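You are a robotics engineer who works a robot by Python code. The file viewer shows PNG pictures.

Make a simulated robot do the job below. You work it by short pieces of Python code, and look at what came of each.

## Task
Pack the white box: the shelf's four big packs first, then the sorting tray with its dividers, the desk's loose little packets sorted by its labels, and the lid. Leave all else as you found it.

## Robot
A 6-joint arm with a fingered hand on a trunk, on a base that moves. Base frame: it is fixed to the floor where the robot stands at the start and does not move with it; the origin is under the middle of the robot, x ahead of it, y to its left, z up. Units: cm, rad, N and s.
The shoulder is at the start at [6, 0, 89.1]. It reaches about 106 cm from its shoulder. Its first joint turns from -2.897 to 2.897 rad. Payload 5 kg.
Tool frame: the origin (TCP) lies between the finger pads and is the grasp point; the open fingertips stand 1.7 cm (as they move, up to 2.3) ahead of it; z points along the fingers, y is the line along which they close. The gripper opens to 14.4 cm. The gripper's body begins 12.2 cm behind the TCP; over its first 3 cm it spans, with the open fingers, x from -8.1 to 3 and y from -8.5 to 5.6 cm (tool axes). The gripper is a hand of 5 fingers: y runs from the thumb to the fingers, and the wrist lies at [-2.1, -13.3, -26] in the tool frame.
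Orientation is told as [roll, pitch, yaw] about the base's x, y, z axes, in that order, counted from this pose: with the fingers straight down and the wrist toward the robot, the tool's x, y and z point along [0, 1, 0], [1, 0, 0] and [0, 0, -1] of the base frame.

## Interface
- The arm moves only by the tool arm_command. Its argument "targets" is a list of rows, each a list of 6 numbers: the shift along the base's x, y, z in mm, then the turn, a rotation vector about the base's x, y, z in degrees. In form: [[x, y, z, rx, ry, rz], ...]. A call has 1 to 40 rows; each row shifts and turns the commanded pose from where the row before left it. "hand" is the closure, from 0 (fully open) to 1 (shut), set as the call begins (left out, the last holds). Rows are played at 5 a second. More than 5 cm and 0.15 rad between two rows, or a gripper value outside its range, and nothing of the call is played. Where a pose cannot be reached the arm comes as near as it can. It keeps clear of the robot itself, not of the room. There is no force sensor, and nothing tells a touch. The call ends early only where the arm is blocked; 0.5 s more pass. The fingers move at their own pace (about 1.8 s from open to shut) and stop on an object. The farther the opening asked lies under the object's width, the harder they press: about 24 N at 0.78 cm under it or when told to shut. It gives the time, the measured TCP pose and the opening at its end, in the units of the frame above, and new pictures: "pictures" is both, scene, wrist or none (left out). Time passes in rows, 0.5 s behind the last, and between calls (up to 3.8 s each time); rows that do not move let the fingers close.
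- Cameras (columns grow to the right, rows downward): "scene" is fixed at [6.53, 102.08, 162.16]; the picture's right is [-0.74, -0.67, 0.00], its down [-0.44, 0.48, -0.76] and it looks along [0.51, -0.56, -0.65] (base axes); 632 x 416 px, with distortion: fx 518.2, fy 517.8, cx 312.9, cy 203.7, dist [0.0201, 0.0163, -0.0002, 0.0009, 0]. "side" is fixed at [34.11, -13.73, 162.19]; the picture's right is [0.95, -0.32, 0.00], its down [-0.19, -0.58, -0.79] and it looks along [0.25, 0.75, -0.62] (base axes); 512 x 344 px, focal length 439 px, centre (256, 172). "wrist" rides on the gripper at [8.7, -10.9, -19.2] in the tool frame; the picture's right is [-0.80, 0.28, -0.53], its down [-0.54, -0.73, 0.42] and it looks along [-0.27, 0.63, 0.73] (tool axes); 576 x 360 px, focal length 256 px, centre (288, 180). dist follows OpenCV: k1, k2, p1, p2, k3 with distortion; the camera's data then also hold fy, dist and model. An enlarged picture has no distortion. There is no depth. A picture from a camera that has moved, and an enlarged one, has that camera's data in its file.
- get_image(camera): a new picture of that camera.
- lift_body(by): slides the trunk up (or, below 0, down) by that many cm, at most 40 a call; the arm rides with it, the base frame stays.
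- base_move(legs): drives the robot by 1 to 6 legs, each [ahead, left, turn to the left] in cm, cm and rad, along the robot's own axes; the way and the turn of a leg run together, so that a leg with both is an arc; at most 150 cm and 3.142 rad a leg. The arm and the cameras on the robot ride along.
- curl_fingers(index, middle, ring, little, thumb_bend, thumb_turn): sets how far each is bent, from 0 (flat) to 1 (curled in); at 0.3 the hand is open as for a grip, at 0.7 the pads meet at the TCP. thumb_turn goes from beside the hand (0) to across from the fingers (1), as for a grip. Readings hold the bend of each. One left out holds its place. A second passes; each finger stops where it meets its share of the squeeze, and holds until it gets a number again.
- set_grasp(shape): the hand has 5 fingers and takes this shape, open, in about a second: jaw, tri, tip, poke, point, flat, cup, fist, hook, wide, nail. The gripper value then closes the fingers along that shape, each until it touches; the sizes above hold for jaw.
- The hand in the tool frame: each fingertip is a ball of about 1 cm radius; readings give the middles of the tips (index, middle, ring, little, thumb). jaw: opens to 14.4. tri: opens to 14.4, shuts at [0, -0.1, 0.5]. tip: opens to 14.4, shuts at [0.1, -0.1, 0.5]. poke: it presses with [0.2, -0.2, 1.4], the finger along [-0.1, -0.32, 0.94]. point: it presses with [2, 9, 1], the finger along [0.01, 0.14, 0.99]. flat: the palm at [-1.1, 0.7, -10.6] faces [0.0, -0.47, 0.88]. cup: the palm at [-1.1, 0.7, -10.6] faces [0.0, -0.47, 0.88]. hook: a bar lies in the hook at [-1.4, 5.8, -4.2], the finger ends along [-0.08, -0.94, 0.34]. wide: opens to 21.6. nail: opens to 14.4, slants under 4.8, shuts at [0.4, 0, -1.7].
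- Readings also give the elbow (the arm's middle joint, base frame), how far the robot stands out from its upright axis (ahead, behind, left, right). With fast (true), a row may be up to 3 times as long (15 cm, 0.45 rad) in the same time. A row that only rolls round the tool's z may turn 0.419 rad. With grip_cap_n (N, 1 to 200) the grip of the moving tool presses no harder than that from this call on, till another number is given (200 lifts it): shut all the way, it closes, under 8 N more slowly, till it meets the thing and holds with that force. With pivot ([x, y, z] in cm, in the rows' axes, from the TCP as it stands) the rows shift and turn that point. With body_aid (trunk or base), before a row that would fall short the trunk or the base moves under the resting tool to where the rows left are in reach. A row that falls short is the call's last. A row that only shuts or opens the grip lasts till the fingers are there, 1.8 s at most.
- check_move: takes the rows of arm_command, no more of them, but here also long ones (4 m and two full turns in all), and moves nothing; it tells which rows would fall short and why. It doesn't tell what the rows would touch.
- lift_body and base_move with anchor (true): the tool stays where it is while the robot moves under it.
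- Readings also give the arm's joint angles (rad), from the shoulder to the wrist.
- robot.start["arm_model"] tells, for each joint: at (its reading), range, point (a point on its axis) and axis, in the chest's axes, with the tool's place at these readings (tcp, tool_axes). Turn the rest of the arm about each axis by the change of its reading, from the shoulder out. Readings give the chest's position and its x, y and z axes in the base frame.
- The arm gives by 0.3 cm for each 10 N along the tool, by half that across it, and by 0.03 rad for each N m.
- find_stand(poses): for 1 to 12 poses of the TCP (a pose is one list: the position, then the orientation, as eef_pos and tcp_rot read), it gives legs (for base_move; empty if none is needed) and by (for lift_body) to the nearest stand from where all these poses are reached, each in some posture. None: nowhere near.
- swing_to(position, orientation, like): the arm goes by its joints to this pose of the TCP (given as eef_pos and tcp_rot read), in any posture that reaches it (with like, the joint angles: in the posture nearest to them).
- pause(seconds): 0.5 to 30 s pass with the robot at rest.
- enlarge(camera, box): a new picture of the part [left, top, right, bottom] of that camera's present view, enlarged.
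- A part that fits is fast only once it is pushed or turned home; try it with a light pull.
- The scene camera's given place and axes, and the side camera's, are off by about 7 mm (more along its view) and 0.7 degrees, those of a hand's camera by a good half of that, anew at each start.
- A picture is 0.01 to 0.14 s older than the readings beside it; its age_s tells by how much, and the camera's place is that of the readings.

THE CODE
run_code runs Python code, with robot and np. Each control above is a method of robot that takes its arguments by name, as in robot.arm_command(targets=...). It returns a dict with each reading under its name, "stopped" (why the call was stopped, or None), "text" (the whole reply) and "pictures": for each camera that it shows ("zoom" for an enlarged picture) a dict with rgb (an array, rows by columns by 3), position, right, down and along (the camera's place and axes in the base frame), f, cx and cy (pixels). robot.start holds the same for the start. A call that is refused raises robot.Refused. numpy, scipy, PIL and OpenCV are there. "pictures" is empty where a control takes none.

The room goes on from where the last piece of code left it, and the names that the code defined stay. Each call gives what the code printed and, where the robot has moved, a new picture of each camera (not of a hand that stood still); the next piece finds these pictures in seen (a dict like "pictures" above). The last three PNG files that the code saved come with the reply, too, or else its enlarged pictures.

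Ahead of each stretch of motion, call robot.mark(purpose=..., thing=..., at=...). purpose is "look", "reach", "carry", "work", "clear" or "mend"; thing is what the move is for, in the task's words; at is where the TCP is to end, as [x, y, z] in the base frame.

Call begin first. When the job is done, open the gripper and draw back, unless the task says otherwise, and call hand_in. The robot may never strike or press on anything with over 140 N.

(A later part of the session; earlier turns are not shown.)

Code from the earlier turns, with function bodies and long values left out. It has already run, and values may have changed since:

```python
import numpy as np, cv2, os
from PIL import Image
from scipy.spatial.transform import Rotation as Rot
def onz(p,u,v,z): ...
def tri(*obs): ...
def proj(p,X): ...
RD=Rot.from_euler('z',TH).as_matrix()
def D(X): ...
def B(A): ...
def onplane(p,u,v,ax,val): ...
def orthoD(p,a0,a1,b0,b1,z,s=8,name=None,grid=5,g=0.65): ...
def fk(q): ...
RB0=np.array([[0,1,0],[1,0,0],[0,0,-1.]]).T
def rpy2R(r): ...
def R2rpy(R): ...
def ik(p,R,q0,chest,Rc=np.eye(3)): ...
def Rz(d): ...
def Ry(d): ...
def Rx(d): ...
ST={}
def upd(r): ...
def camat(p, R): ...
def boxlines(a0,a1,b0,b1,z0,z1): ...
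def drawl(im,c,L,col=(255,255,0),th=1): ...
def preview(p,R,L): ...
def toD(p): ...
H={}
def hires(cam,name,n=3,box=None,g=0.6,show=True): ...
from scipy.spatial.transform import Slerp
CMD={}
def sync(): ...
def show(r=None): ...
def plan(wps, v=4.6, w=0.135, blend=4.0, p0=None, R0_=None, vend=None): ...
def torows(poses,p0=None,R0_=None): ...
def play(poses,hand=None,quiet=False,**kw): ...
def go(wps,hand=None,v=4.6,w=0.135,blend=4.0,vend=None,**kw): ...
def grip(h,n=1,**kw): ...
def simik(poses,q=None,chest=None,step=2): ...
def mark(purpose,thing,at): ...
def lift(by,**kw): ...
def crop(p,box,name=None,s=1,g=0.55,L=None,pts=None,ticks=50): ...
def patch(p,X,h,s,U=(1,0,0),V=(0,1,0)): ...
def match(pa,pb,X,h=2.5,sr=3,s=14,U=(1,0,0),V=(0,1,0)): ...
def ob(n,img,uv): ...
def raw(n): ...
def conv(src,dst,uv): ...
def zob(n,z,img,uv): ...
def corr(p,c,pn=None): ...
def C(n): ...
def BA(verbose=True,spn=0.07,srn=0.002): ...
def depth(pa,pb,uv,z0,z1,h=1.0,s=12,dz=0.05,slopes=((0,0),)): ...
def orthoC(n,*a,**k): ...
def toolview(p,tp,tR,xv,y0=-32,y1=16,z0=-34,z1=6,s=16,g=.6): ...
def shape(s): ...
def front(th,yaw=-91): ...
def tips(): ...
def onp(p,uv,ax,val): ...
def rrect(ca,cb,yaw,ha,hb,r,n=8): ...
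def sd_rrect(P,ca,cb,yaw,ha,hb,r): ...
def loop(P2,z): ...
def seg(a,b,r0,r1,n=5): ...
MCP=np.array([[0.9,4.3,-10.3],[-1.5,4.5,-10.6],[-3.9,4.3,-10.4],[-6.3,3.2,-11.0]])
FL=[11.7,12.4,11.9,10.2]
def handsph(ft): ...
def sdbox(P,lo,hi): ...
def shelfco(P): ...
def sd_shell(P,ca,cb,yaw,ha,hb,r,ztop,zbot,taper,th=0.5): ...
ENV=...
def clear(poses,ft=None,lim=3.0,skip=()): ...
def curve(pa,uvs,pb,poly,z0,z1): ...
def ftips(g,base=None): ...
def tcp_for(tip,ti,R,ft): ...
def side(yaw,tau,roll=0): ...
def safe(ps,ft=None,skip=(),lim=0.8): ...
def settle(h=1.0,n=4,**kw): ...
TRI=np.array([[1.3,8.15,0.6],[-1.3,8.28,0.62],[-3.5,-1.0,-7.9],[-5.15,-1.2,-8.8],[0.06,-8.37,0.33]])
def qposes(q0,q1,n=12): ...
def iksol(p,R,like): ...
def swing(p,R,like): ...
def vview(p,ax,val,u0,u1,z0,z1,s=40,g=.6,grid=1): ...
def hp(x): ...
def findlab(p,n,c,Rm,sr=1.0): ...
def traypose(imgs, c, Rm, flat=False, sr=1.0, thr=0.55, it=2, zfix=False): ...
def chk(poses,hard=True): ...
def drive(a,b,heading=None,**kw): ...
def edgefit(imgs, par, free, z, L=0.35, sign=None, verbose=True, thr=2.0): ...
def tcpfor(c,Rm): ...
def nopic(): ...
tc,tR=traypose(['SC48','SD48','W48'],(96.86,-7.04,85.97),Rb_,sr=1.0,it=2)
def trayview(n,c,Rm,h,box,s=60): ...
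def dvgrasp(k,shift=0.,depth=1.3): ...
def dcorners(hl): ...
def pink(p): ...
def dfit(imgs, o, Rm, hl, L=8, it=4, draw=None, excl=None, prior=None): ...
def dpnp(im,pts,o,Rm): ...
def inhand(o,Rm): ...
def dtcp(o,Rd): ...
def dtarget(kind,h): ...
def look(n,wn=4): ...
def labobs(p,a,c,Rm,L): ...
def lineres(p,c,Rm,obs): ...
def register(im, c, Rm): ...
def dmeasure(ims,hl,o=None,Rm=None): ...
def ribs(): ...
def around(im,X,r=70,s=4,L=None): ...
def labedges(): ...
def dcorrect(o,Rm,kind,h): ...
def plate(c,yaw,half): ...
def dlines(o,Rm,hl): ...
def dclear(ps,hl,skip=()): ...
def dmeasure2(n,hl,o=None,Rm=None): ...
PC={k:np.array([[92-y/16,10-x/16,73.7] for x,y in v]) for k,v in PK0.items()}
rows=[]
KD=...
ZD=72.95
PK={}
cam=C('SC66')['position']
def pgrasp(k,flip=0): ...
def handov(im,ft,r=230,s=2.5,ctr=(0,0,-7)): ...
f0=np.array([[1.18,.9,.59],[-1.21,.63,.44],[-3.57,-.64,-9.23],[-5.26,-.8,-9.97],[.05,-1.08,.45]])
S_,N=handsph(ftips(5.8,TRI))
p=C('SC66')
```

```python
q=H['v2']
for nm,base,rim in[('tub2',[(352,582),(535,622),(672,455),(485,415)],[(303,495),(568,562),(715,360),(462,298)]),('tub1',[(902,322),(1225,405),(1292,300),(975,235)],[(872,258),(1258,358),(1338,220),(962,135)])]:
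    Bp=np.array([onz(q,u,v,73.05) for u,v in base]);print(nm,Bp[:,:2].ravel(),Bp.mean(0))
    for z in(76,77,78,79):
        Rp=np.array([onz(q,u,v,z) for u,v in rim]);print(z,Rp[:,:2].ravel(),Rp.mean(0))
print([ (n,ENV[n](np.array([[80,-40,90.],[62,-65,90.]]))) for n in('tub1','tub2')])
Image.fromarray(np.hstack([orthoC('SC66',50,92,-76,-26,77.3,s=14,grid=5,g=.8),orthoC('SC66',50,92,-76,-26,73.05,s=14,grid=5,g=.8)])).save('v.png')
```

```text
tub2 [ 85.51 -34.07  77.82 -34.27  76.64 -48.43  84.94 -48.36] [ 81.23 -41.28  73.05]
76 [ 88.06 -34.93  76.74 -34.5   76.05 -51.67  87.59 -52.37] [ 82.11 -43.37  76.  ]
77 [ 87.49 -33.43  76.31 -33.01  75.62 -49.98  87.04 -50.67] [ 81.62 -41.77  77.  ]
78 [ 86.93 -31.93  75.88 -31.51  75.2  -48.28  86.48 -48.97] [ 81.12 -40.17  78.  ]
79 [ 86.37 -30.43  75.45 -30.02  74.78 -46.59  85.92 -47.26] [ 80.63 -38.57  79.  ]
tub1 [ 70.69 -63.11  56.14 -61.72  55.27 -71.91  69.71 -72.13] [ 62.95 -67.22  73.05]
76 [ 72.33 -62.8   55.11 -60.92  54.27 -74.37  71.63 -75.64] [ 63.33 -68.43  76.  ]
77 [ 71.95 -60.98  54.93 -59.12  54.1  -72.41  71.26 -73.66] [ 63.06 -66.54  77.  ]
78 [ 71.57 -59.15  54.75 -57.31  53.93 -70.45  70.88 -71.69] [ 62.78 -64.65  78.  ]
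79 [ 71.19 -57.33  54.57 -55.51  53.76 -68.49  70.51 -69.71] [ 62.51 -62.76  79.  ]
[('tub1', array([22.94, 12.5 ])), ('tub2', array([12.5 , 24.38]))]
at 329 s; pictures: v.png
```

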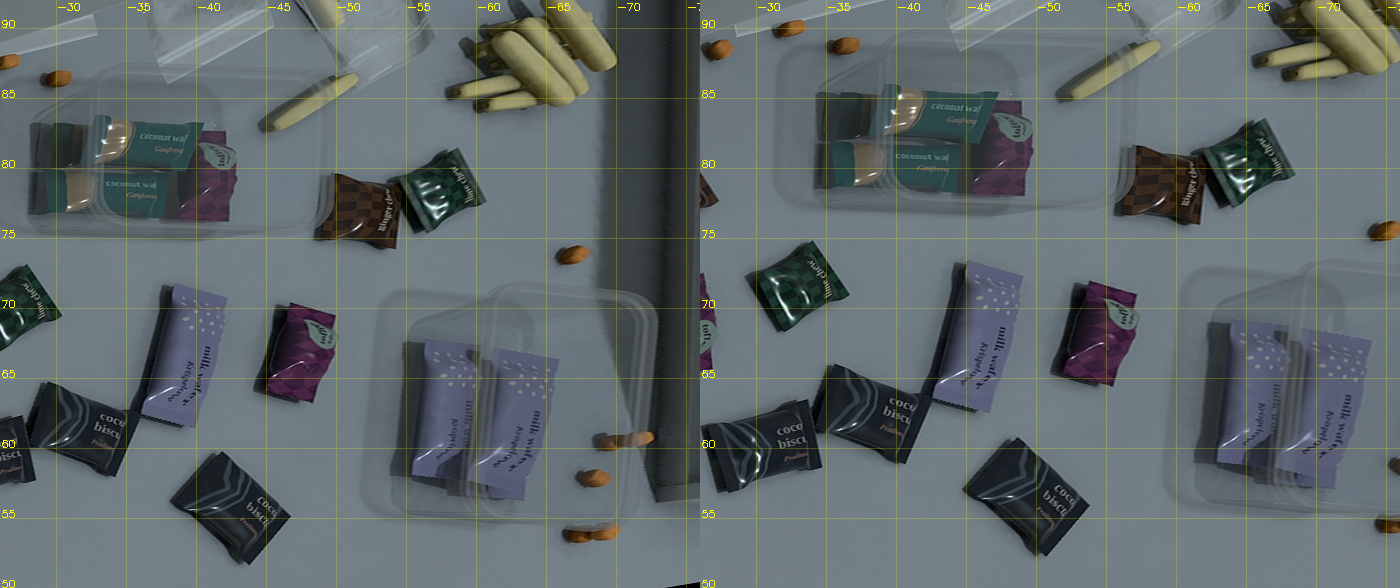

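```python
def rbox(c,yaw,hx,hy,r,z0,z1):
    c=np.array([c[0],c[1],0.]);Q=Rz(yaw)
    def f(P):
        L_=(P-c)@Q;q=np.abs(L_[:,:2])-[hx-r,hy-r];d=np.linalg.norm(np.maximum(q,0),axis=1)+np.minimum(q.max(1),0)-r
        e=np.stack([d,np.abs(P[:,2]-(z0+z1)/2)-(z1-z0)/2],1);return np.linalg.norm(np.maximum(e,0),axis=1)+np.minimum(e.max(1),0)
    return f
ENV['tub2']=rbox((81.55,-40.85),-1,5.8,8.9,2.2,72.9,77.4);ENV['tub1']=rbox((63,-65.9),-5.5,8.7,6.4,2.2,72.9,77.3)
def pgrasp(k,flip=0,dy=0.):
    P=PK[k];R=Rz(P['yaw']+flip)@Ry(-2)@RB0
    return np.array([P['c'][0],P['c'][1],ZD+1.58])-R@[0,-0.08+dy,0],R
for k,fl in[('limeB',0),('limeB',-180),('toffB',0),('toffB',-180),('gingB',0),('cocoA',0),('biscD',0)]:
    p,R=pgrasp(k,fl);print('--',k,fl);clear([(p,R),(p+[0,0,3],R)],ftips(PK[k]['w']+1.6,TRI),skip=('desk','p_'+k),lim=3)
def mind(p,R,ft,names):
    S_,N=handsph(ft);P=p+S_[:,:3]@R.T;return min((ENV[n](P)-S_[:,3]).min() for n in names)
NM=['tray','box','divL','div1','div2','ledge','sheet','wall']
CP={'milk':(5.2,8.6),'bisc':(5.2,-1.45),'ging':(5.2,-9.9),'coco':(-5.2,8.6),'toff':(-5.2,-1.45),'lime':(-5.2,-9.9)}
def relpose(a,b,h,tilt=0,yaw=0):
    R=Rz(yaw)@Ry(-2+tilt)@RB0;return tc+[a,b,h+1.58]-R@[0,-.08,0],R
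for kd,(a,b) in CP.items():
    ft=ftips(KD[kd]['w']+.8,TRI);out=[]
    for da in np.arange(-2.5,2.6,.5):
        h=next((h for h in np.arange(0.2,7,.1) if mind(*relpose(a+da,b,h),ft,NM)>0.15),9);out.append(round(h,1))
    print(kd,np.array(out))
nopic()
```

```text
-- limeB 0
clear {'tub2': (0.3, 'middle', 0), 'p_biscC': (1.4, 'thumb', 0)} of 2
-- limeB -180
clear {'tub2': (1.6, 'thumb', 0), 'p_biscB': (2.8, 'middle', 0), 'p_biscC': (0.9, 'middle', 0)} of 2
-- toffB 0
clear {'tub1': (1.6, 'thumb', 0), 'p_milk': (1.2, 'middle', 0)} of 2
-- toffB -180
clear {'tub1': (0.3, 'middle', 0), 'p_milk': (1.7, 'thumb', 0)} of 2
-- gingB 0
clear {'box': (0.4, 'middle', 1), 'p_toffA': (1.6, 'thumb', 0), 'tray': (2.3, 'middle', 1)} of 2
-- cocoA 0
clear {'box': (1.5, 'index', 1), 'tray': (2.8, 'index', 1)} of 2
-- biscD 0
clear {} of 2
milk [4.7 4.8 4.7 4.4 2.8 9.  9.  9.  9.  9.  9. ]
bisc [4.5 4.8 4.8 4.7 4.2 9.  9.  9.  9.  9.  9. ]
ging [4.6 4.8 4.8 4.6 3.  9.  9.  9.  9.  9.  9. ]
coco [5.5 5.5 5.3 3.7 2.1 2.3 3.3 4.  4.7 4.8 4.8]
toff [5.5 5.5 5.4 4.7 2.2 2.3 3.4 4.3 4.7 4.8 4.8]
lime [5.5 5.5 5.5 5.2 3.5 3.1 3.5 4.6 4.8 4.8 4.7]
at 329 s; pictures: none.png
```

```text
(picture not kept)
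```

```python
def okrel(a,b,h,tilt,ft,yaw=0):
    p,R=relpose(a,b,h,tilt,yaw)
    return mind(p,R,ft,['tray','box','divL','div1','div2'])>0.15 and mind(p,R,ft,['wall','ledge','sheet'])>0.9
for kd,(a,b) in CP.items():
    ft=ftips(KD[kd]['w']+.7,TRI);print(kd)
    for tilt in(0,-6,-12,-18,-24):
        out=[next((h for h in np.arange(0.2,7,.2) if okrel(a+da,b,h,tilt,ft)),9) for da in np.arange(-2.5,2.6,.5)];print('  ',tilt,np.array(out).round(1))
nopic()
```

```text
milk
   0 [4.8 4.8 4.8 4.4 9.  9.  9.  9.  9.  9.  9. ]
   -6 [5.2 5.2 5.  4.6 3.2 9.  9.  9.  9.  9.  9. ]
   -12 [5.4 5.4 5.2 4.8 3.6 2.4 9.  9.  9.  9.  9. ]
   -18 [5.8 5.8 5.6 4.4 4.  3.  2.6 9.  9.  9.  9. ]
   -24 [6.  6.  5.6 4.8 4.4 3.4 3.2 3.8 9.  9.  9. ]
bisc
   0 [4.6 4.8 4.8 9.  9.  9.  9.  9.  9.  9.  9. ]
   -6 [5.  5.2 5.2 5.  9.  9.  9.  9.  9.  9.  9. ]
   -12 [5.4 5.6 5.6 5.2 4.  9.  9.  9.  9.  9.  9. ]
   -18 [5.8 5.8 5.8 5.6 4.4 3.8 3.8 9.  9.  9.  9. ]
   -24 [6.2 6.2 6.  5.6 4.8 4.2 3.4 4.  9.  9.  9. ]
ging
   0 [4.8 4.8 4.8 9.  9.  9.  9.  9.  9.  9.  9. ]
   -6 [5.  5.2 5.2 4.8 9.  9.  9.  9.  9.  9.  9. ]
   -12 [5.4 5.4 5.4 5.  3.8 2.4 9.  9.  9.  9.  9. ]
   -18 [5.8 5.8 5.6 5.2 4.2 3.  2.8 9.  9.  9.  9. ]
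   -24 [6.2 6.2 6.  4.8 4.6 3.6 3.2 4.  9.  9.  9. ]
coco
   0 [5.6 5.6 5.4 3.6 2.  2.4 3.2 3.6 4.6 4.8 4.8]
   -6 [5.8 5.8 5.6 4.2 2.8 2.  2.8 3.6 4.4 4.6 4.6]
   -12 [6.2 6.  5.8 4.6 3.8 2.8 2.2 3.4 4.  4.2 4.2]
   -18 [6.4 6.4 5.8 5.  4.2 3.4 2.4 2.8 3.8 4.  4. ]
   -24 [6.6 6.4 5.4 5.2 4.6 4.  3.4 2.8 3.4 3.6 3.6]
toff
   0 [5.6 5.6 5.4 4.6 2.2 2.4 3.4 4.2 4.8 4.8 4.8]
   -6 [5.8 5.8 5.6 4.2 3.4 2.2 2.8 4.  4.4 4.6 4.6]
   -12 [6.2 6.2 5.8 4.6 4.  3.  2.4 3.6 4.2 4.2 4.2]
   -18 [6.4 6.4 6.  5.  4.4 3.6 2.8 3.2 3.8 4.  4. ]
   -24 [6.8 6.6 6.  5.4 4.8 4.  3.6 2.8 3.4 3.6 3.6]
lime
   0 [5.6 5.6 5.6 5.2 3.4 3.2 3.6 4.6 4.8 4.8 4.8]
   -6 [6.  6.  5.8 5.4 4.  2.6 3.  4.2 4.6 4.6 4.4]
   -12 [6.2 6.2 6.2 5.6 4.4 3.2 2.6 4.  4.2 4.2 4. ]
   -18 [6.6 6.6 6.4 5.2 4.8 3.8 3.2 3.6 3.8 3.8 3.8]
   -24 [6.8 6.8 6.6 5.6 5.2 4.2 4.  3.2 3.4 3.4 3.4]
at 329 s; pictures: none.png
```

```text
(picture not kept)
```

```python
TRAYN=('tray','divL','div1','div2')
def minclear(ps,ft,skip):
    S_,N=handsph(ft);res={}
    for k,(p,R) in enumerate(ps):
        P=p+S_[:,:3]@R.T
        for n,f in ENV.items():
            if n in skip:continue
            d=float((f(P)-S_[:,3]).min())
            if d<res.get(n,(2.0,))[0]:res[n]=(round(d,1),k)
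    return res
def reachpath(k,flip=0,dy=0,back=0.,extra=2.0,p0=None,R0=None,pre=None):
    p,R=pgrasp(k,flip,dy);p0=CMD['p'] if p0 is None else p0;R0=CMD['R'] if R0 is None else R0
    w=list(pre) if pre else []
    if p0[0]>84:
        up=np.array([p0[0]-(1.5 if p0[0]>97 else 0),p0[1],max(p0[2]+3,96.5)]);w+=[(up,None)]
        t=np.clip((up[0]-78)/max(up[0]-p[0],1),0,1);Rmid=Slerp([0,1],Rot.from_matrix([R0,R]))(min(1,t*.9)).as_matrix()
        w+=[(np.array([min(78,max(p[0]-back,70)) if p[0]>74 else 78,up[1]+(p[1]-up[1])*min(t,.6),96]),Rmid)]
    w+=[(p+[-back,0,9],R),(p+[0,0,3],R),(p,R)]
    return plan(w,blend=6,p0=p0,R0_=R0,vend=.8),p,R
def reach(k,flip=0,dy=0,back=0.,extra=2.0,lim=0.5,dry=False,pre=None):
    ps,p,R=reachpath(k,flip,dy,back,pre=pre);g=PK[k]['w']+extra
    r=minclear(ps,ftips(g,TRI),('desk','p_'+k));print(k,len(ps),r)
    bad={n:v for n,v in r.items() if v[0]<lim and not(n in TRAYN+('box','wall') and v[1]<=3)}
    assert not bad,bad
    chk(ps)
    if dry:return ps
    mark('reach',PK[k]['name']+' packet',p)
    n=next(i for i,(q,_) in enumerate(ps) if q[2]>95.0) +1 if CMD['p'][0]>84 and CMD['p'][2]<94 else 0
    return ps,n,1-g/14.4
def wview(k,name='v'):
    hires('wrist','Wp',n=3,box=(180,150,372,330),show=False);p=C('Wp');P=PK[k];Q=Rz(P['yaw'])
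    K=[P['c']+Q@[x*P['sw']/2,y*P['l']/2,0] for x,y in((1,1),(1,-1),(-1,-1),(-1,1))]
    crop(p,(0,0,p['rgb'].shape[1],p['rgb'].shape[0]),name,s=1,L=[(K[i],K[(i+1)%4]) for i in range(4)],pts=tips()[[0,1,4]])
p0=CMD['p'].copy();R=CMD['R'].copy()
ps,p,Rg=reachpath('cocoB');print(minclear(ps,ftips(4.95,TRI),('desk','p_cocoB')));chk(ps)
mark('clear','short divider',p0+[0,0,4])
play([(p0+[0,0,.15],R),(p0+[0,0,.3],R),(p0+[0,0,.4],R)],hand=1-4.95/14.4);print(ST['fingertips'])
assert ST['opening']>1.5
ps,n,h=reach('cocoB')
play(ps);print(ST['fingertips'],tips());wview('cocoB')
```

```text
{'divL': (0.9, 0)}
every row is in reach
t 329.7 p [93.62 -4.31 89.87] err [ 0.03 -0.35 -0.04] rerr [ 0.47 -0.14  0.23] open 2.32 q [ 0.21  0.86  0.    1.01  0.19  1.76 -2.45] chest [ 21.05  -5.56 102.98] stopped None
[[ 1.21  2.17  0.64]
 [-1.15  2.25  0.49]
 [-3.61 -0.8  -8.84]
 [-5.33 -1.02 -9.78]
 [ 0.04 -2.37  0.41]]
cocoB 16 {'divL': (1.0, 0)}
every row is in reach
t 333.3 p [ 58.11 -18.82  74.87] err [ 0.26 -0.44  0.34] rerr [ 0.01  0.18 -0.  ] open 5.03 q [ 0.76  0.37  0.    2.28  0.46  1.14 -2.9 ] chest [ 21.02  -5.59 103.11] stopped None
[[ 1.21  3.42  0.6 ]
 [-1.21  3.51  0.51]
 [-3.56 -1.03 -7.87]
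 [-5.08 -1.19 -8.8 ]
 [-0.01 -3.69  0.32]] [[ 58.14 -15.18  74.39]
 [ 60.44 -15.92  74.48]
 [ 61.04 -21.26  82.69]
 [ 62.4  -21.96  83.61]
 [ 56.86 -22.28  74.42]]
at 333 s; pictures: scene, wrist, side, v.png
```

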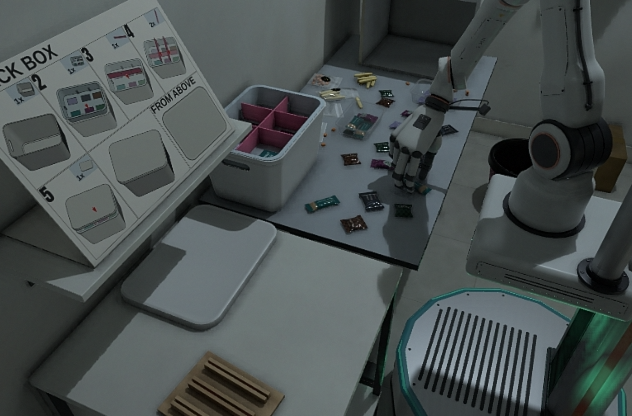

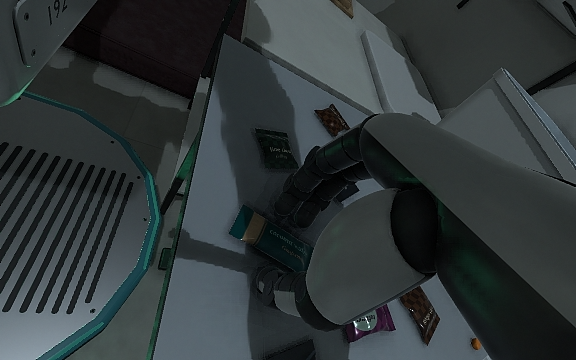

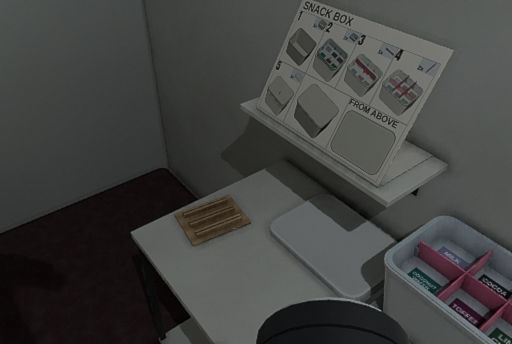

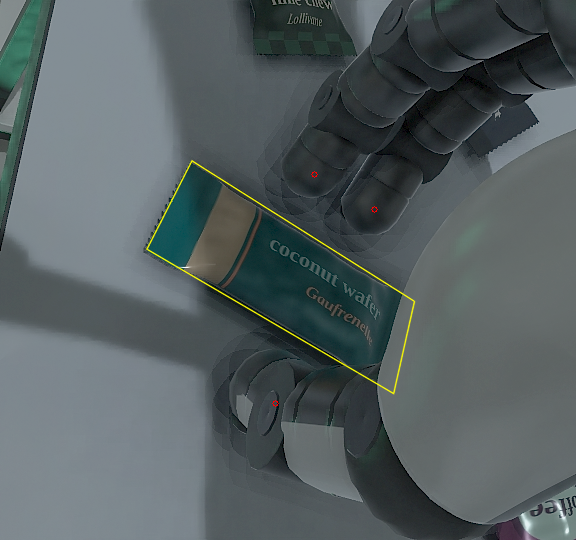

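```python
def closeon(k,flip=0,dy=0,cap=9,n=6):
    p,R=pgrasp(k,flip,dy);e=ST['p']-CMD['p'];t=p-e
    if np.linalg.norm(t-CMD['p'])<0.18:t=CMD['p'].copy()
    play([(t,CMD['R'])]*n,hand=1,grip_cap_n=cap);print('offset',e,'tips',ST['fingertips'][[0,1,4]].tolist(),tips()[[0,1,4],2]);return e
OFF=closeon('cocoB');wview('cocoB')
```

```text
t 335.0 p [ 57.78 -18.46  74.74] err [ 0.19 -0.52  0.54] rerr [-1.03  0.    0.21] open 2.4 q [ 0.75  0.35  0.    2.3   0.47  1.12 -2.89] chest [ 21.01  -5.58 103.09] stopped None
offset [ 0.26 -0.44  0.34] tips [[1.19, 1.0, 0.59], [-1.23, 1.29, 0.62], [-0.16, -3.6, 0.35]] [74.16 74.15 74.33]
at 335 s; pictures: scene, wrist, side, v.png
```

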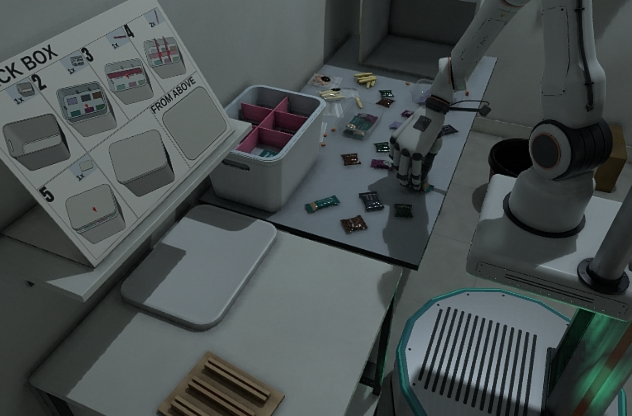

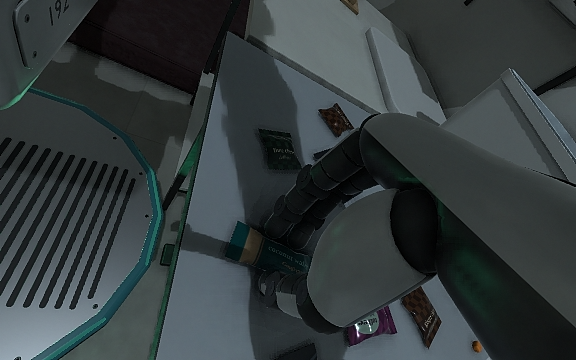

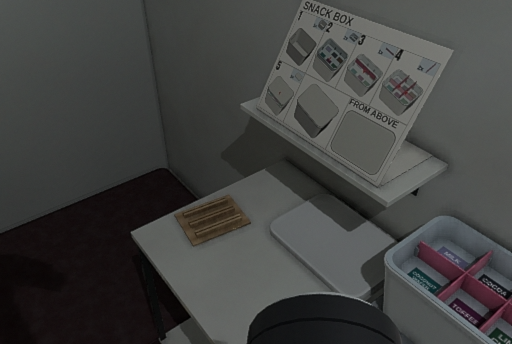

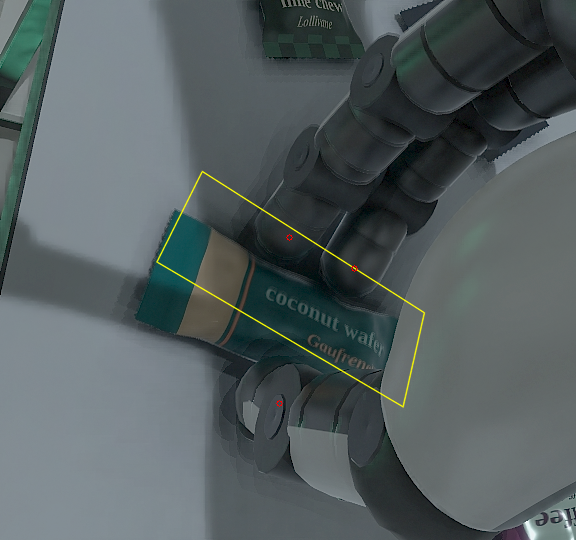

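```python
p0=CMD['p'].copy();R=CMD['R'].copy()
mark('carry','coconut wafer packet',tc+[-5.2,8.6,3.7])
play([(p0+[0,0,d],R) for d in(.25,.4,.8,1.6,3.0,4.5)]);print(ST['fingertips'][[0,1,4]]);wview('cocoB')
```

```text
t 337.6 p [ 57.57 -18.18  78.73] err [-0.03 -0.25  0.03] rerr [ 0.19 -0.01  0.11] open 0.3 q [ 0.76  0.25  0.    2.3   0.39  1.23 -2.85] chest [ 21.03  -5.58 103.08] stopped None
[[ 1.08 -0.1   0.42]
 [-1.27 -0.22  0.42]
 [ 0.11 -2.03  0.26]]
at 338 s; pictures: scene, wrist, side, v.png
```

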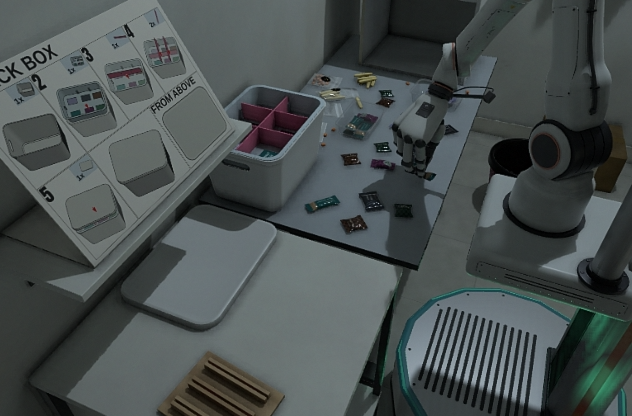

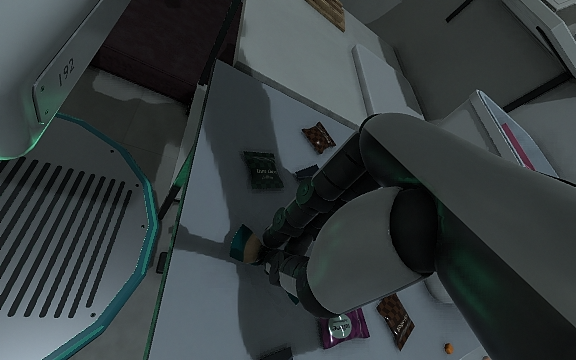

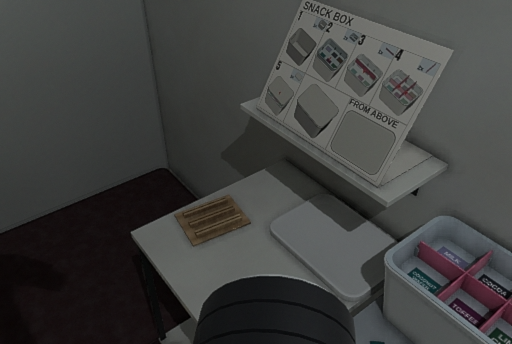

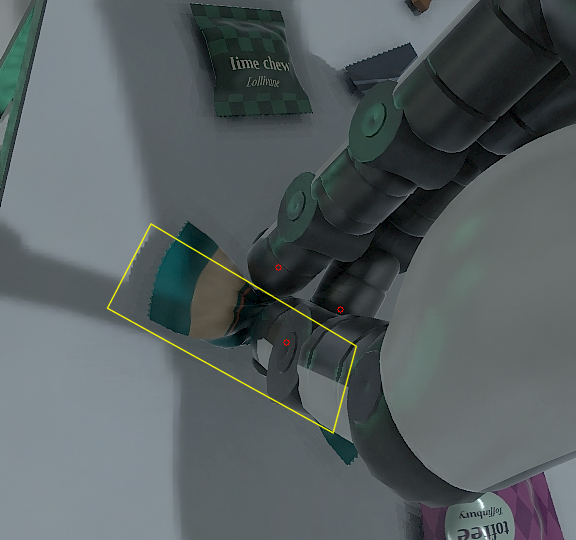

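```python
hires('scene','SCp',n=6,box=(365,130,470,200),show=False);Image.fromarray(around('SCp',ST['p'],r=150,s=3)).save('v.png')
hires('wrist','Wp',n=6,box=(220,200,316,320),show=False);p=C('Wp');crop(p,(0,0,p['rgb'].shape[1],p['rgb'].shape[0]),'v2',g=.45);None
```

```text
at 338 s; pictures: v.png, v2.png
```

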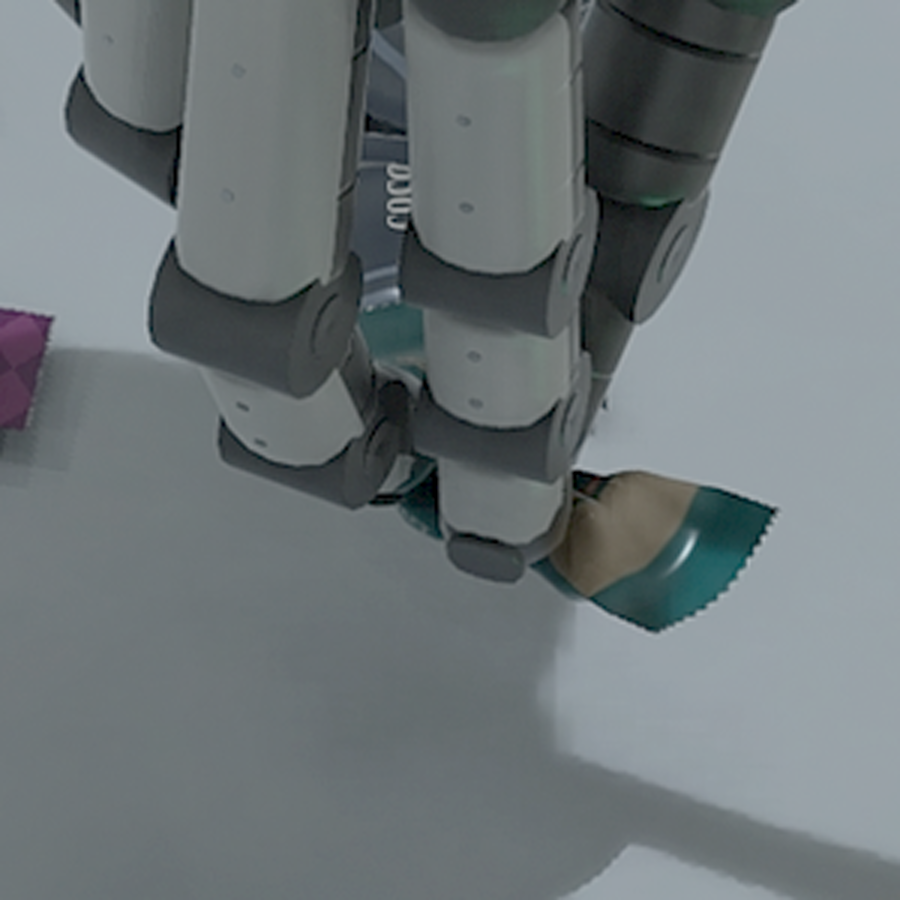

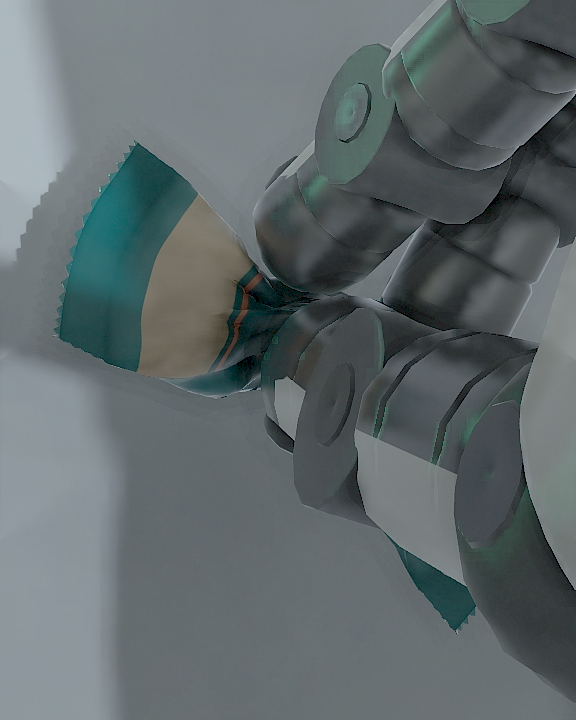

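```python
def relpose(a,b,h,tilt=0,yaw=0):
    R=Rz(yaw)@Ry(tilt-2)@RB0;return tc+[a,b,h+1.58]-R@[0,-.08,0],R
def carrypath(k,a,b,h,tilt,back=0.,yaw=0,lift0=True):
    p,R=relpose(a,b,h,tilt,yaw);p0=CMD['p'];R0=CMD['R'];w=[]
    if lift0:w+=[(p0+[0,0,3],None)]
    w+=[(p0+[-back,0,9 if lift0 else 4],None)]
    t=np.clip((77-p0[0]+back)/max(p[0]-p0[0]+back,1),0,1);Rmid=Slerp([0,1],Rot.from_matrix([R0,R]))(.65).as_matrix()
    w+=[(np.array([max(min(77,p0[0]+12),p0[0]-back),p0[1]+(p[1]-p0[1])*max(t,.45),96.5]),Rmid),(np.array([p[0]-1.5,p[1],97.5]),R),(p+[0,0,3],R),(p,R)]
    return plan(w,blend=6,vend=.9),p,R
def carry(k,a,b,h,tilt,back=0.,yaw=0,lift0=True,dry=False):
    ps,p,R=carrypath(k,a,b,h,tilt,back,yaw,lift0)
    r=minclear(ps,ST['fingertips'],('desk','p_'+k));print(k,len(ps),r)
    bad={n:v for n,v in r.items() if v[0]<(0.1 if n in TRAYN else .5) and v[1]>0};assert not bad,bad
    zs=[q[2]+0 for q,_ in ps if 81<q[0]<88.5];assert min(zs or [99])>94.3,zs
    chk(ps)
    if dry:return ps
    mark('carry',PK[k]['name']+' packet',p);play(ps);print(ST['fingertips'][[0,1,4]].tolist())
def letgo(k,g,n=3):
    mark('clear',PK[k]['name']+' packet',CMD['p']+[0,0,5]);play([(CMD['p'],CMD['R'])]*n,hand=1-g/14.4);ENV.pop('p_'+k,None)
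def tview(name='v'):
    hires('wrist','Wp',n=3,box=(110,150,400,330),show=False);p=C('Wp');crop(p,(0,0,p['rgb'].shape[1],p['rgb'].shape[0]),name,s=1,g=.5)
carry('cocoB',-5.2,8.6,2.0,-6,lift0=False);tview()
```

```text
cocoB 17 {'tray': (0.8, 16)}
every row is in reach
t 342.4 p [91.87  1.33 89.61] err [-0.06 -0.27 -0.03] rerr [-0.06 -0.25  0.07] open 0.19 q [-0.1   0.28  0.    1.96 -0.59  0.15  0.58] chest [ 21.    -5.46 103.03] stopped None
[[1.08, -0.1, 0.42], [-1.32, -0.26, 0.36], [0.11, -2.03, 0.26]]
at 342 s; pictures: scene, wrist, side, v.png
```

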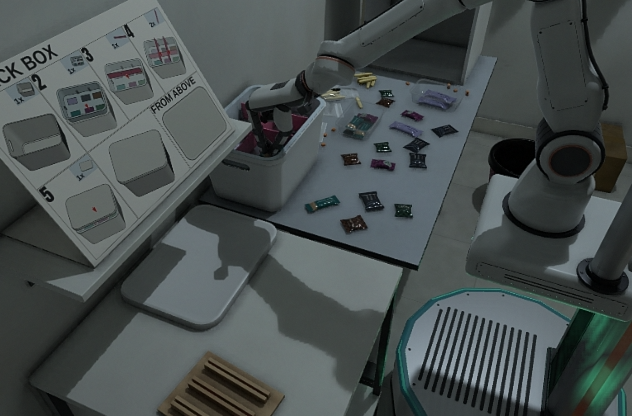

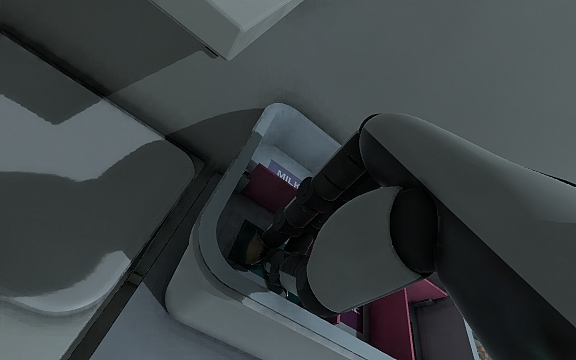

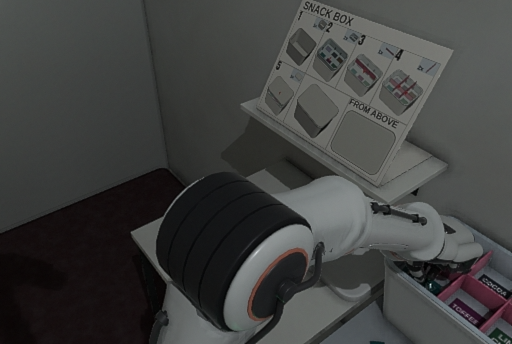

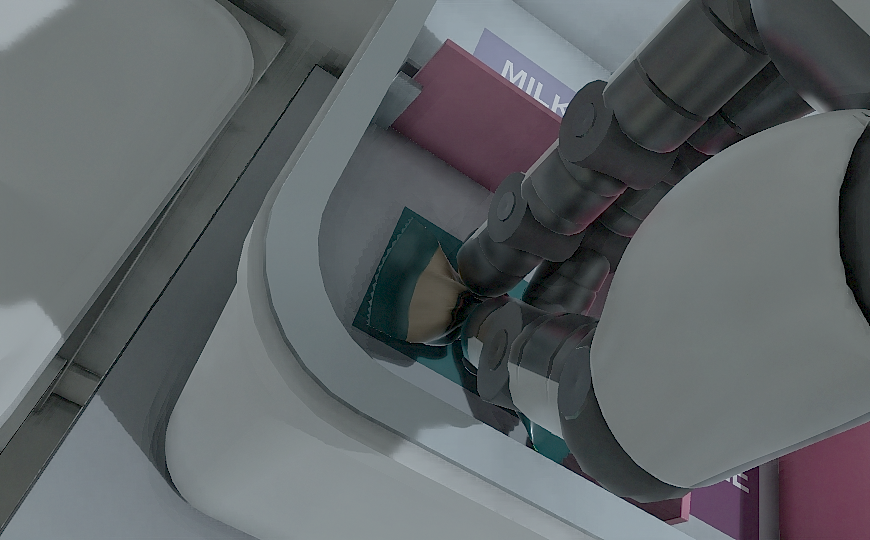

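```python
def pgrasp(k,flip=0,dy=0.):
    P=PK[k];R=Rz(P['yaw']+flip)@Ry(0.5)@RB0
    return np.array([P['c'][0],P['c'][1],ZD+1.85])-R@[0,-0.08+dy,0],R
letgo('cocoB',3.8,n=4);print(ST['fingertips'][[0,1,4]]);tview()
OFF=np.array([0.0,-0.25,0.03])
def reach(k,flip=0,dy=0,back=0.,extra=2.0,lim=0.5,dry=False,pre=None):
    ps,p,R=reachpath(k,flip,dy,back,pre=pre);g=PK[k]['w']+extra
    n=next(i for i,(q,_) in enumerate(ps) if q[2]>94.0)+1 if CMD['p'][0]>84 and CMD['p'][2]<93 else 0
    r=minclear(ps[n:],ftips(g,TRI),('desk','p_'+k));r0=minclear(ps[:n],ST['fingertips'],('desk',));print(k,len(ps),n,r0,r)
    bad={m:v for m,v in r.items() if v[0]<lim};assert not bad,bad
    assert all(v[0]>-.1 for v in r0.values()),r0
    chk(ps)
    if dry:return ps
    ps=[(q-OFF*min(1,(i+1)/len(ps)*1.5),Q) for i,(q,Q) in enumerate(ps)]
    if n: play(ps[:n],quiet=True)
    mark('reach',PK[k]['name']+' packet',p)
    play(ps[n:],hand=1-g/14.4);print('off target',ST['p']-p,tips()[[0,1,4],2])
ps=reach('cocoA',back=2,dry=True);simik(ps,step=1);None
```

```text
t 344.6 p [92.08  1.37 90.1 ] err [ 0.15 -0.24  0.46] rerr [-0.06 -0.71  0.13] open 3.98 q [-0.1   0.28  0.    1.96 -0.6   0.15  0.58] chest [ 20.97  -5.47 103.04] stopped None
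[[ 1.2   2.85  0.51]
 [-1.19  2.98  0.48]
 [ 0.05 -3.02  0.46]]
cocoA 14 2 {'tray': (0.7, 0), 'divL': (1.1, 0)} {'box': (1.3, 9)}
every row is in reach
ik err 0.0 maxstep [0.02 0.08 0.   0.05 0.07 0.11 0.1 ] 
 end [-0.26  0.77  0.    1.54 -0.85  1.68  2.2 ] min [-0.34  0.46  0.    1.33 -1.18  1.59  1.62] max [-0.26  0.77  0.    1.6  -0.85  2.09  2.2 ]
at 345 s; pictures: scene, wrist, side, v.png
```

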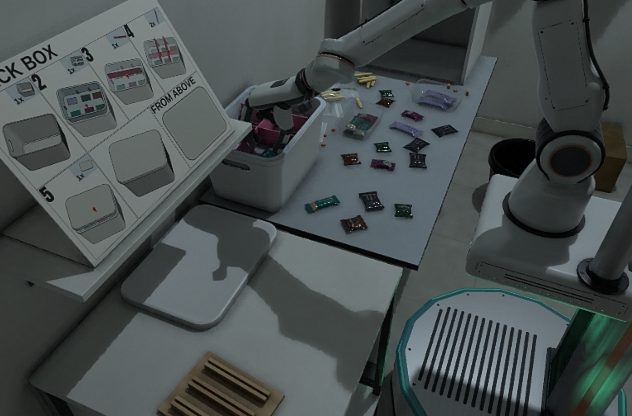

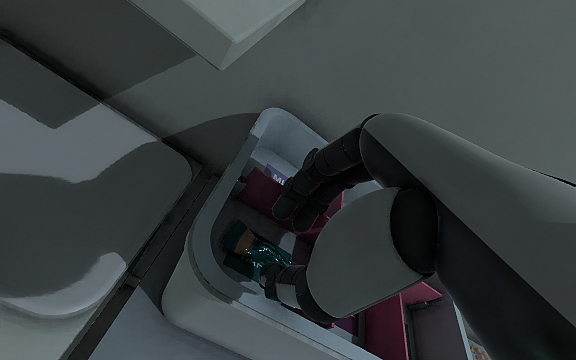

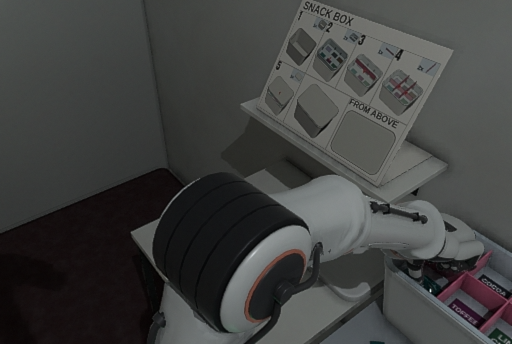

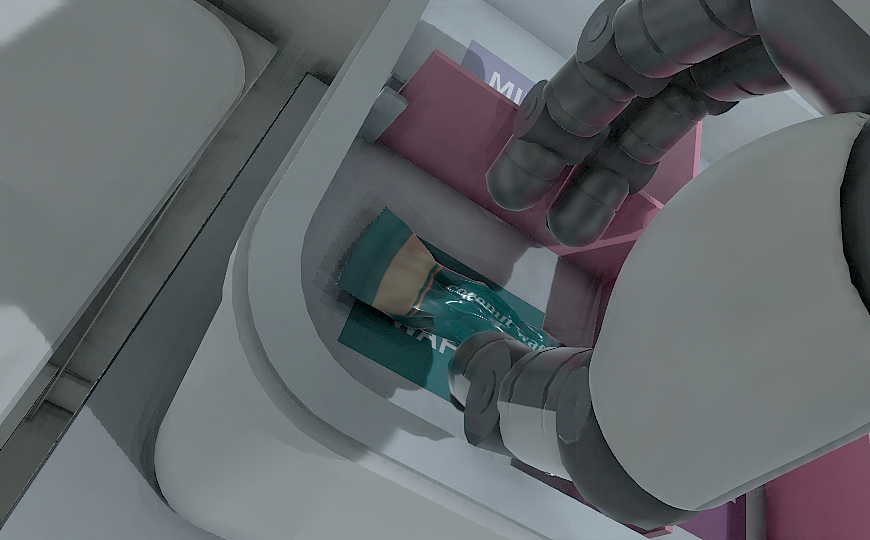

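```python
hires('wrist','Wh',n=4,box=(240,130,400,340),show=False);hires('scene','SCh',n=6,box=(222,78,327,178),show=False);hires('side','SDh',n=6,box=(390,215,512,344),show=False)
def toolgrid(im,x,name=None,s=40):
    p=C(im);ys=np.arange(-11,9,1/s);zs=np.arange(-13,3,1/s);Y,Z=np.meshgrid(ys,zs);P=ST['p']+np.stack([np.full(Y.size,x),Y.ravel(),Z.ravel()],1)@ST['R'].T
    uv=proj(p,P).reshape(Y.shape+(2,)).astype(np.float32);a=cv2.remap(p['rgb'],uv[...,0],uv[...,1],cv2.INTER_CUBIC);a=(255*(a/255.)**.5).astype(np.uint8);b=a.copy()
    for y in range(-11,9):cv2.line(b,(int((y+11)*s),0),(int((y+11)*s),a.shape[0]),(255,255,0),1);cv2.putText(a,str(y),(int((y+11)*s),10),0,.35,(255,255,0))
    for z in range(-13,3):cv2.line(b,(0,int((z+13)*s)),(a.shape[1],int((z+13)*s)),(255,255,0),1);cv2.putText(a,str(z),(0,int((z+13)*s)),0,.35,(255,255,0))
    return cv2.addWeighted(a,.8,b,.2,0)
Image.fromarray(np.hstack([toolgrid('SCh',1.0,s=35),toolgrid('SDh',0.,s=35)])).save('v.png')
Image.fromarray(around('SDh',ST['p']+[-3,0,2],r=200,s=2.5)).save('v2.png')
```

```text
at 347 s; pictures: v.png, v2.png
```

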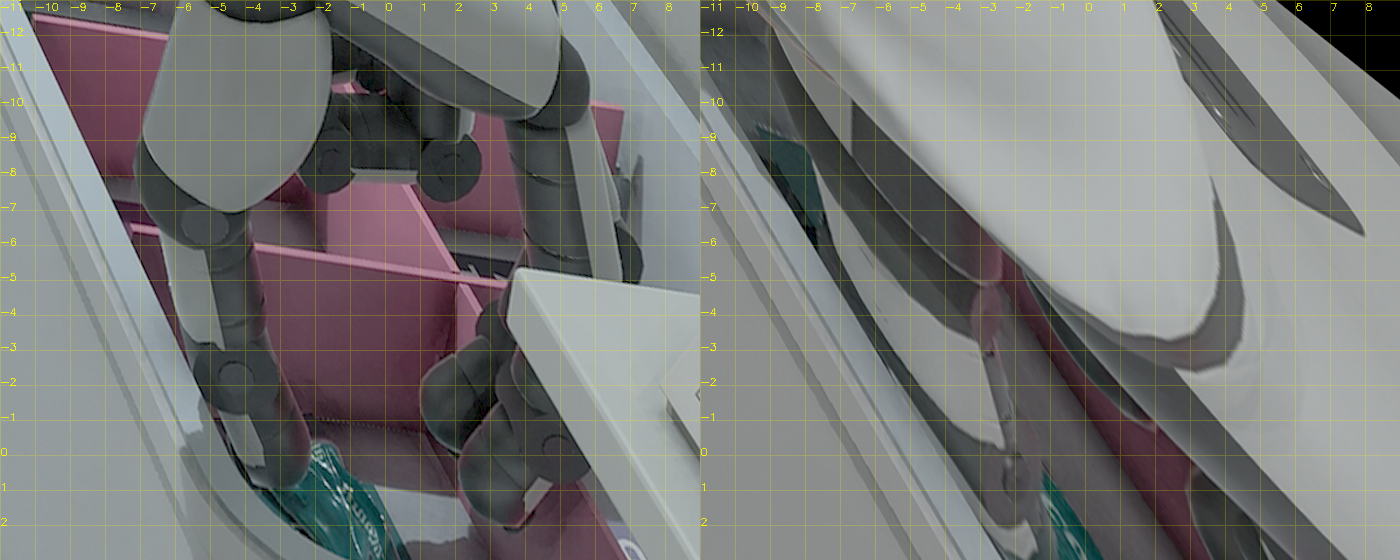

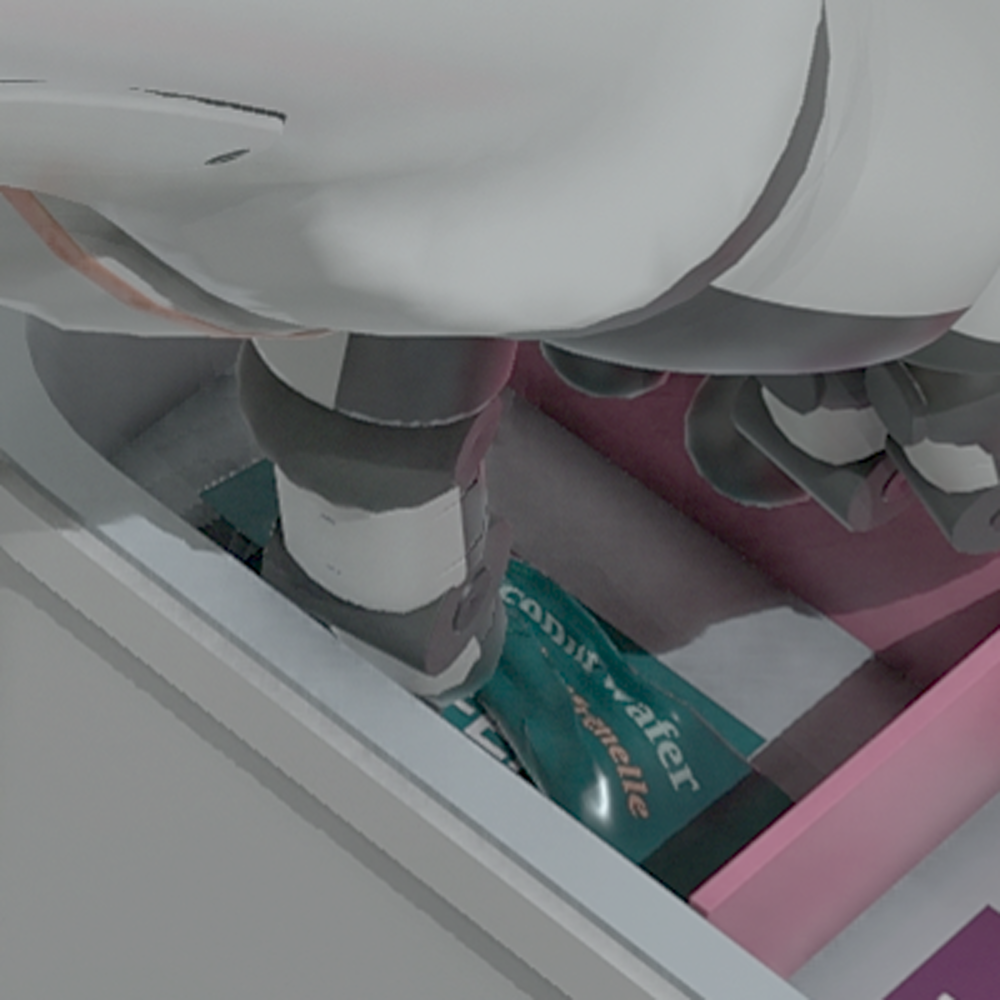

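```python
_hs=handsph
def handsph(ft):
    S_,N=_hs(ft);m=N!='thumb';t=np.array(ft[4]);u=np.clip((-t[1]-3)/5.3,0,1)
    ip=t+[0,-1.3*(1-u),-2.7];mc=np.array([0,-5.1+(t[1]+3)*.45,-6.5]);th=np.array([0,-4.4+(t[1]+3)*.25,-9.8])
    T=np.array(seg(t+[0,0,.15],ip,1.15,1.22)+seg(ip,mc,1.22,1.5)+seg(mc,th,1.5,2.7)+seg(th,np.array([0,-4,-12.5]),2.7,2.5))
    return np.vstack([S_[m],T]),np.r_[N[m],['thumb']*len(T)]
print(mind(ST['p'],ST['R'],ST['fingertips'],['tray']))
for kd,(a,b) in CP.items():
    ft=ftips(KD[kd]['w']+.2,TRI);print(kd)
    for tilt in((2,-4) if a<0 else (-6,-12,-18,-24)):
        out=[next((h for h in np.arange(0.2,7,.2) if okrel(a+da,b,h,tilt,ft)),9) for da in np.arange(-2.5,2.6,.5)];print('  ',tilt,np.array(out).round(1))
q0=np.array([0,.4,0,1.6,0,.6,0]);ch=np.array([18,-22,92.]);Rc=ST['chest axes'].T
def ikp(p,R):
    best=None
    for s in(q0,np.array([0,.4,0,1.6,.7,1.2,-2]),np.array([0,.4,0,1.6,-.7,1.2,2])):
        q,e=ik(B(p),RD@R,s,B(ch),Rc)
        if best is None or (e<0.05 and q[5]>0 and(best[1]>0.05 or best[0][5]<0)):best=(q,e)
    return best
for k in PK:
    q,e=ikp(*pgrasp(k));print(k,q,round(e,2))
for kd,(a,b) in CP.items():
    for h in(2.5,9):q,e=ikp(*relpose(a,b,h,-18 if a>0 else 0));print(kd,h,q,round(e,2))
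nopic()
```

```text
-0.5058381398015461
milk
   -6 [5.4 5.4 5.2 4.6 3.8 9.  9.  9.  9.  9.  9. ]
   -12 [5.6 5.6 5.4 4.8 4.2 3.6 9.  9.  9.  9.  9. ]
   -18 [6.  5.8 5.6 5.  4.6 4.  3.6 9.  9.  9.  9. ]
   -24 [6.2 6.  5.6 5.2 4.8 4.4 4.  3.6 4.2 9.  9. ]
bisc
   -6 [5.4 5.4 5.4 5.2 4.4 9.  9.  9.  9.  9.  9. ]
   -12 [5.8 5.8 5.6 5.4 4.8 4.  9.  9.  9.  9.  9. ]
   -18 [6.  6.  6.  5.4 5.  4.4 4.  9.  9.  9.  9. ]
   -24 [6.4 6.4 6.  5.6 5.2 4.8 4.4 4.  9.  9.  9. ]
ging
   -6 [5.4 5.4 5.4 5.  4.2 9.  9.  9.  9.  9.  9. ]
   -12 [5.8 5.8 5.6 5.  4.4 3.8 9.  9.  9.  9.  9. ]
   -18 [6.  6.  5.8 5.2 4.8 4.2 3.8 9.  9.  9.  9. ]
   -24 [6.2 6.2 5.8 5.4 5.  4.6 4.2 3.8 9.  9.  9. ]
coco
   2 [5.8 5.6 5.4 4.4 3.2 2.4 3.  3.6 4.6 5.  5. ]
   -4 [6.  6.  5.6 4.8 3.8 3.  2.4 3.2 4.2 4.6 4.8]
toff
   2 [5.8 5.8 5.4 4.6 3.6 2.4 3.2 3.8 4.6 5.  5. ]
   -4 [6.  6.  5.6 4.8 4.  3.2 2.8 3.4 4.4 4.6 4.6]
lime
   2 [5.8 5.8 5.6 5.2 4.  3.  3.6 4.4 4.8 5.  5. ]
   -4 [6.  6.  6.  5.4 4.4 3.6 3.2 4.2 4.6 4.6 4.6]
cocoA [-0.48  0.87  0.    1.07 -1.05  2.28  1.96] 0.0
gingA [-0.59  0.68  0.    1.4  -0.81  2.11  2.29] 0.0
biscA [-0.64  0.16  0.    2.18 -1.11  1.19  1.79] 0.0
limeA [-0.77  0.1   0.    2.25 -1.01  1.42  1.98] 0.0
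cocoB [-0.31 -0.28  0.    2.57 -0.93  0.66  1.07] 4.55
gingB [-0.21  0.26  0.    2.04 -1.14  0.94  1.57] 0.0
toffA [-0.03  0.53  0.    1.63 -0.69  1.99  2.43] 0.0
limeB [-0.02  0.09  0.    2.26 -1.18  0.81  1.58] 0.0
biscB [-0.16 -0.11  0.    2.48 -1.15  1.08  1.78] 0.0
biscC [ 0.04  0.14  0.    2.2  -1.06  1.33  1.89] 0.0
milk [ 0.61  0.04  0.    2.32  0.84  0.32 -1.3 ] 0.0
toffB [ 0.76  0.17  0.    2.15  0.81  0.43 -1.42] 0.0
biscD [ 0.36  0.17  0.    2.16 -1.05  1.37  1.9 ] 0.0
gingC [ 0.39  0.57  0.    1.57 -1.09  1.15  1.43] 0.0
limeC [ 0.57  0.52  0.    1.64 -0.8   0.55  0.85] 0.0
milk 2.5 [-0.51  1.18  0.    0.21 -1.46  2.11  1.33] 2.22
milk 9 [-0.51  1.1   0.    0.21 -1.5   2.15  1.26] 3.67
bisc 2.5 [-0.39  0.99  0.    0.54 -1.34  1.91  1.43] 0.0
bisc 9 [-0.39  1.09  0.    0.21 -1.48  2.15  1.15] 0.78
ging 2.5 [-0.27  0.82  0.    0.82 -1.24  1.69  1.54] 0.0
ging 9 [-0.27  0.87  0.    0.59 -1.31  1.88  1.32] 0.0
coco 2.5 [-0.53  1.14  0.    0.21 -1.76  2.67  0.77] 1.2
coco 9 [-0.53  1.06  0.    0.21 -1.86  2.75  0.64] 2.89
toff 2.5 [-0.4   0.85  0.    0.73 -1.4   2.21  1.13] 0.0
toff 9 [-0.4   0.96  0.    0.37 -1.72  2.59  0.71] 0.0
lime 2.5 [-0.28  0.72  0.    0.95 -1.29  2.    1.21] 0.0
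lime 9 [-0.28  0.74  0.    0.75 -1.43  2.21  0.98] 0.0
at 347 s; pictures: none.png
```

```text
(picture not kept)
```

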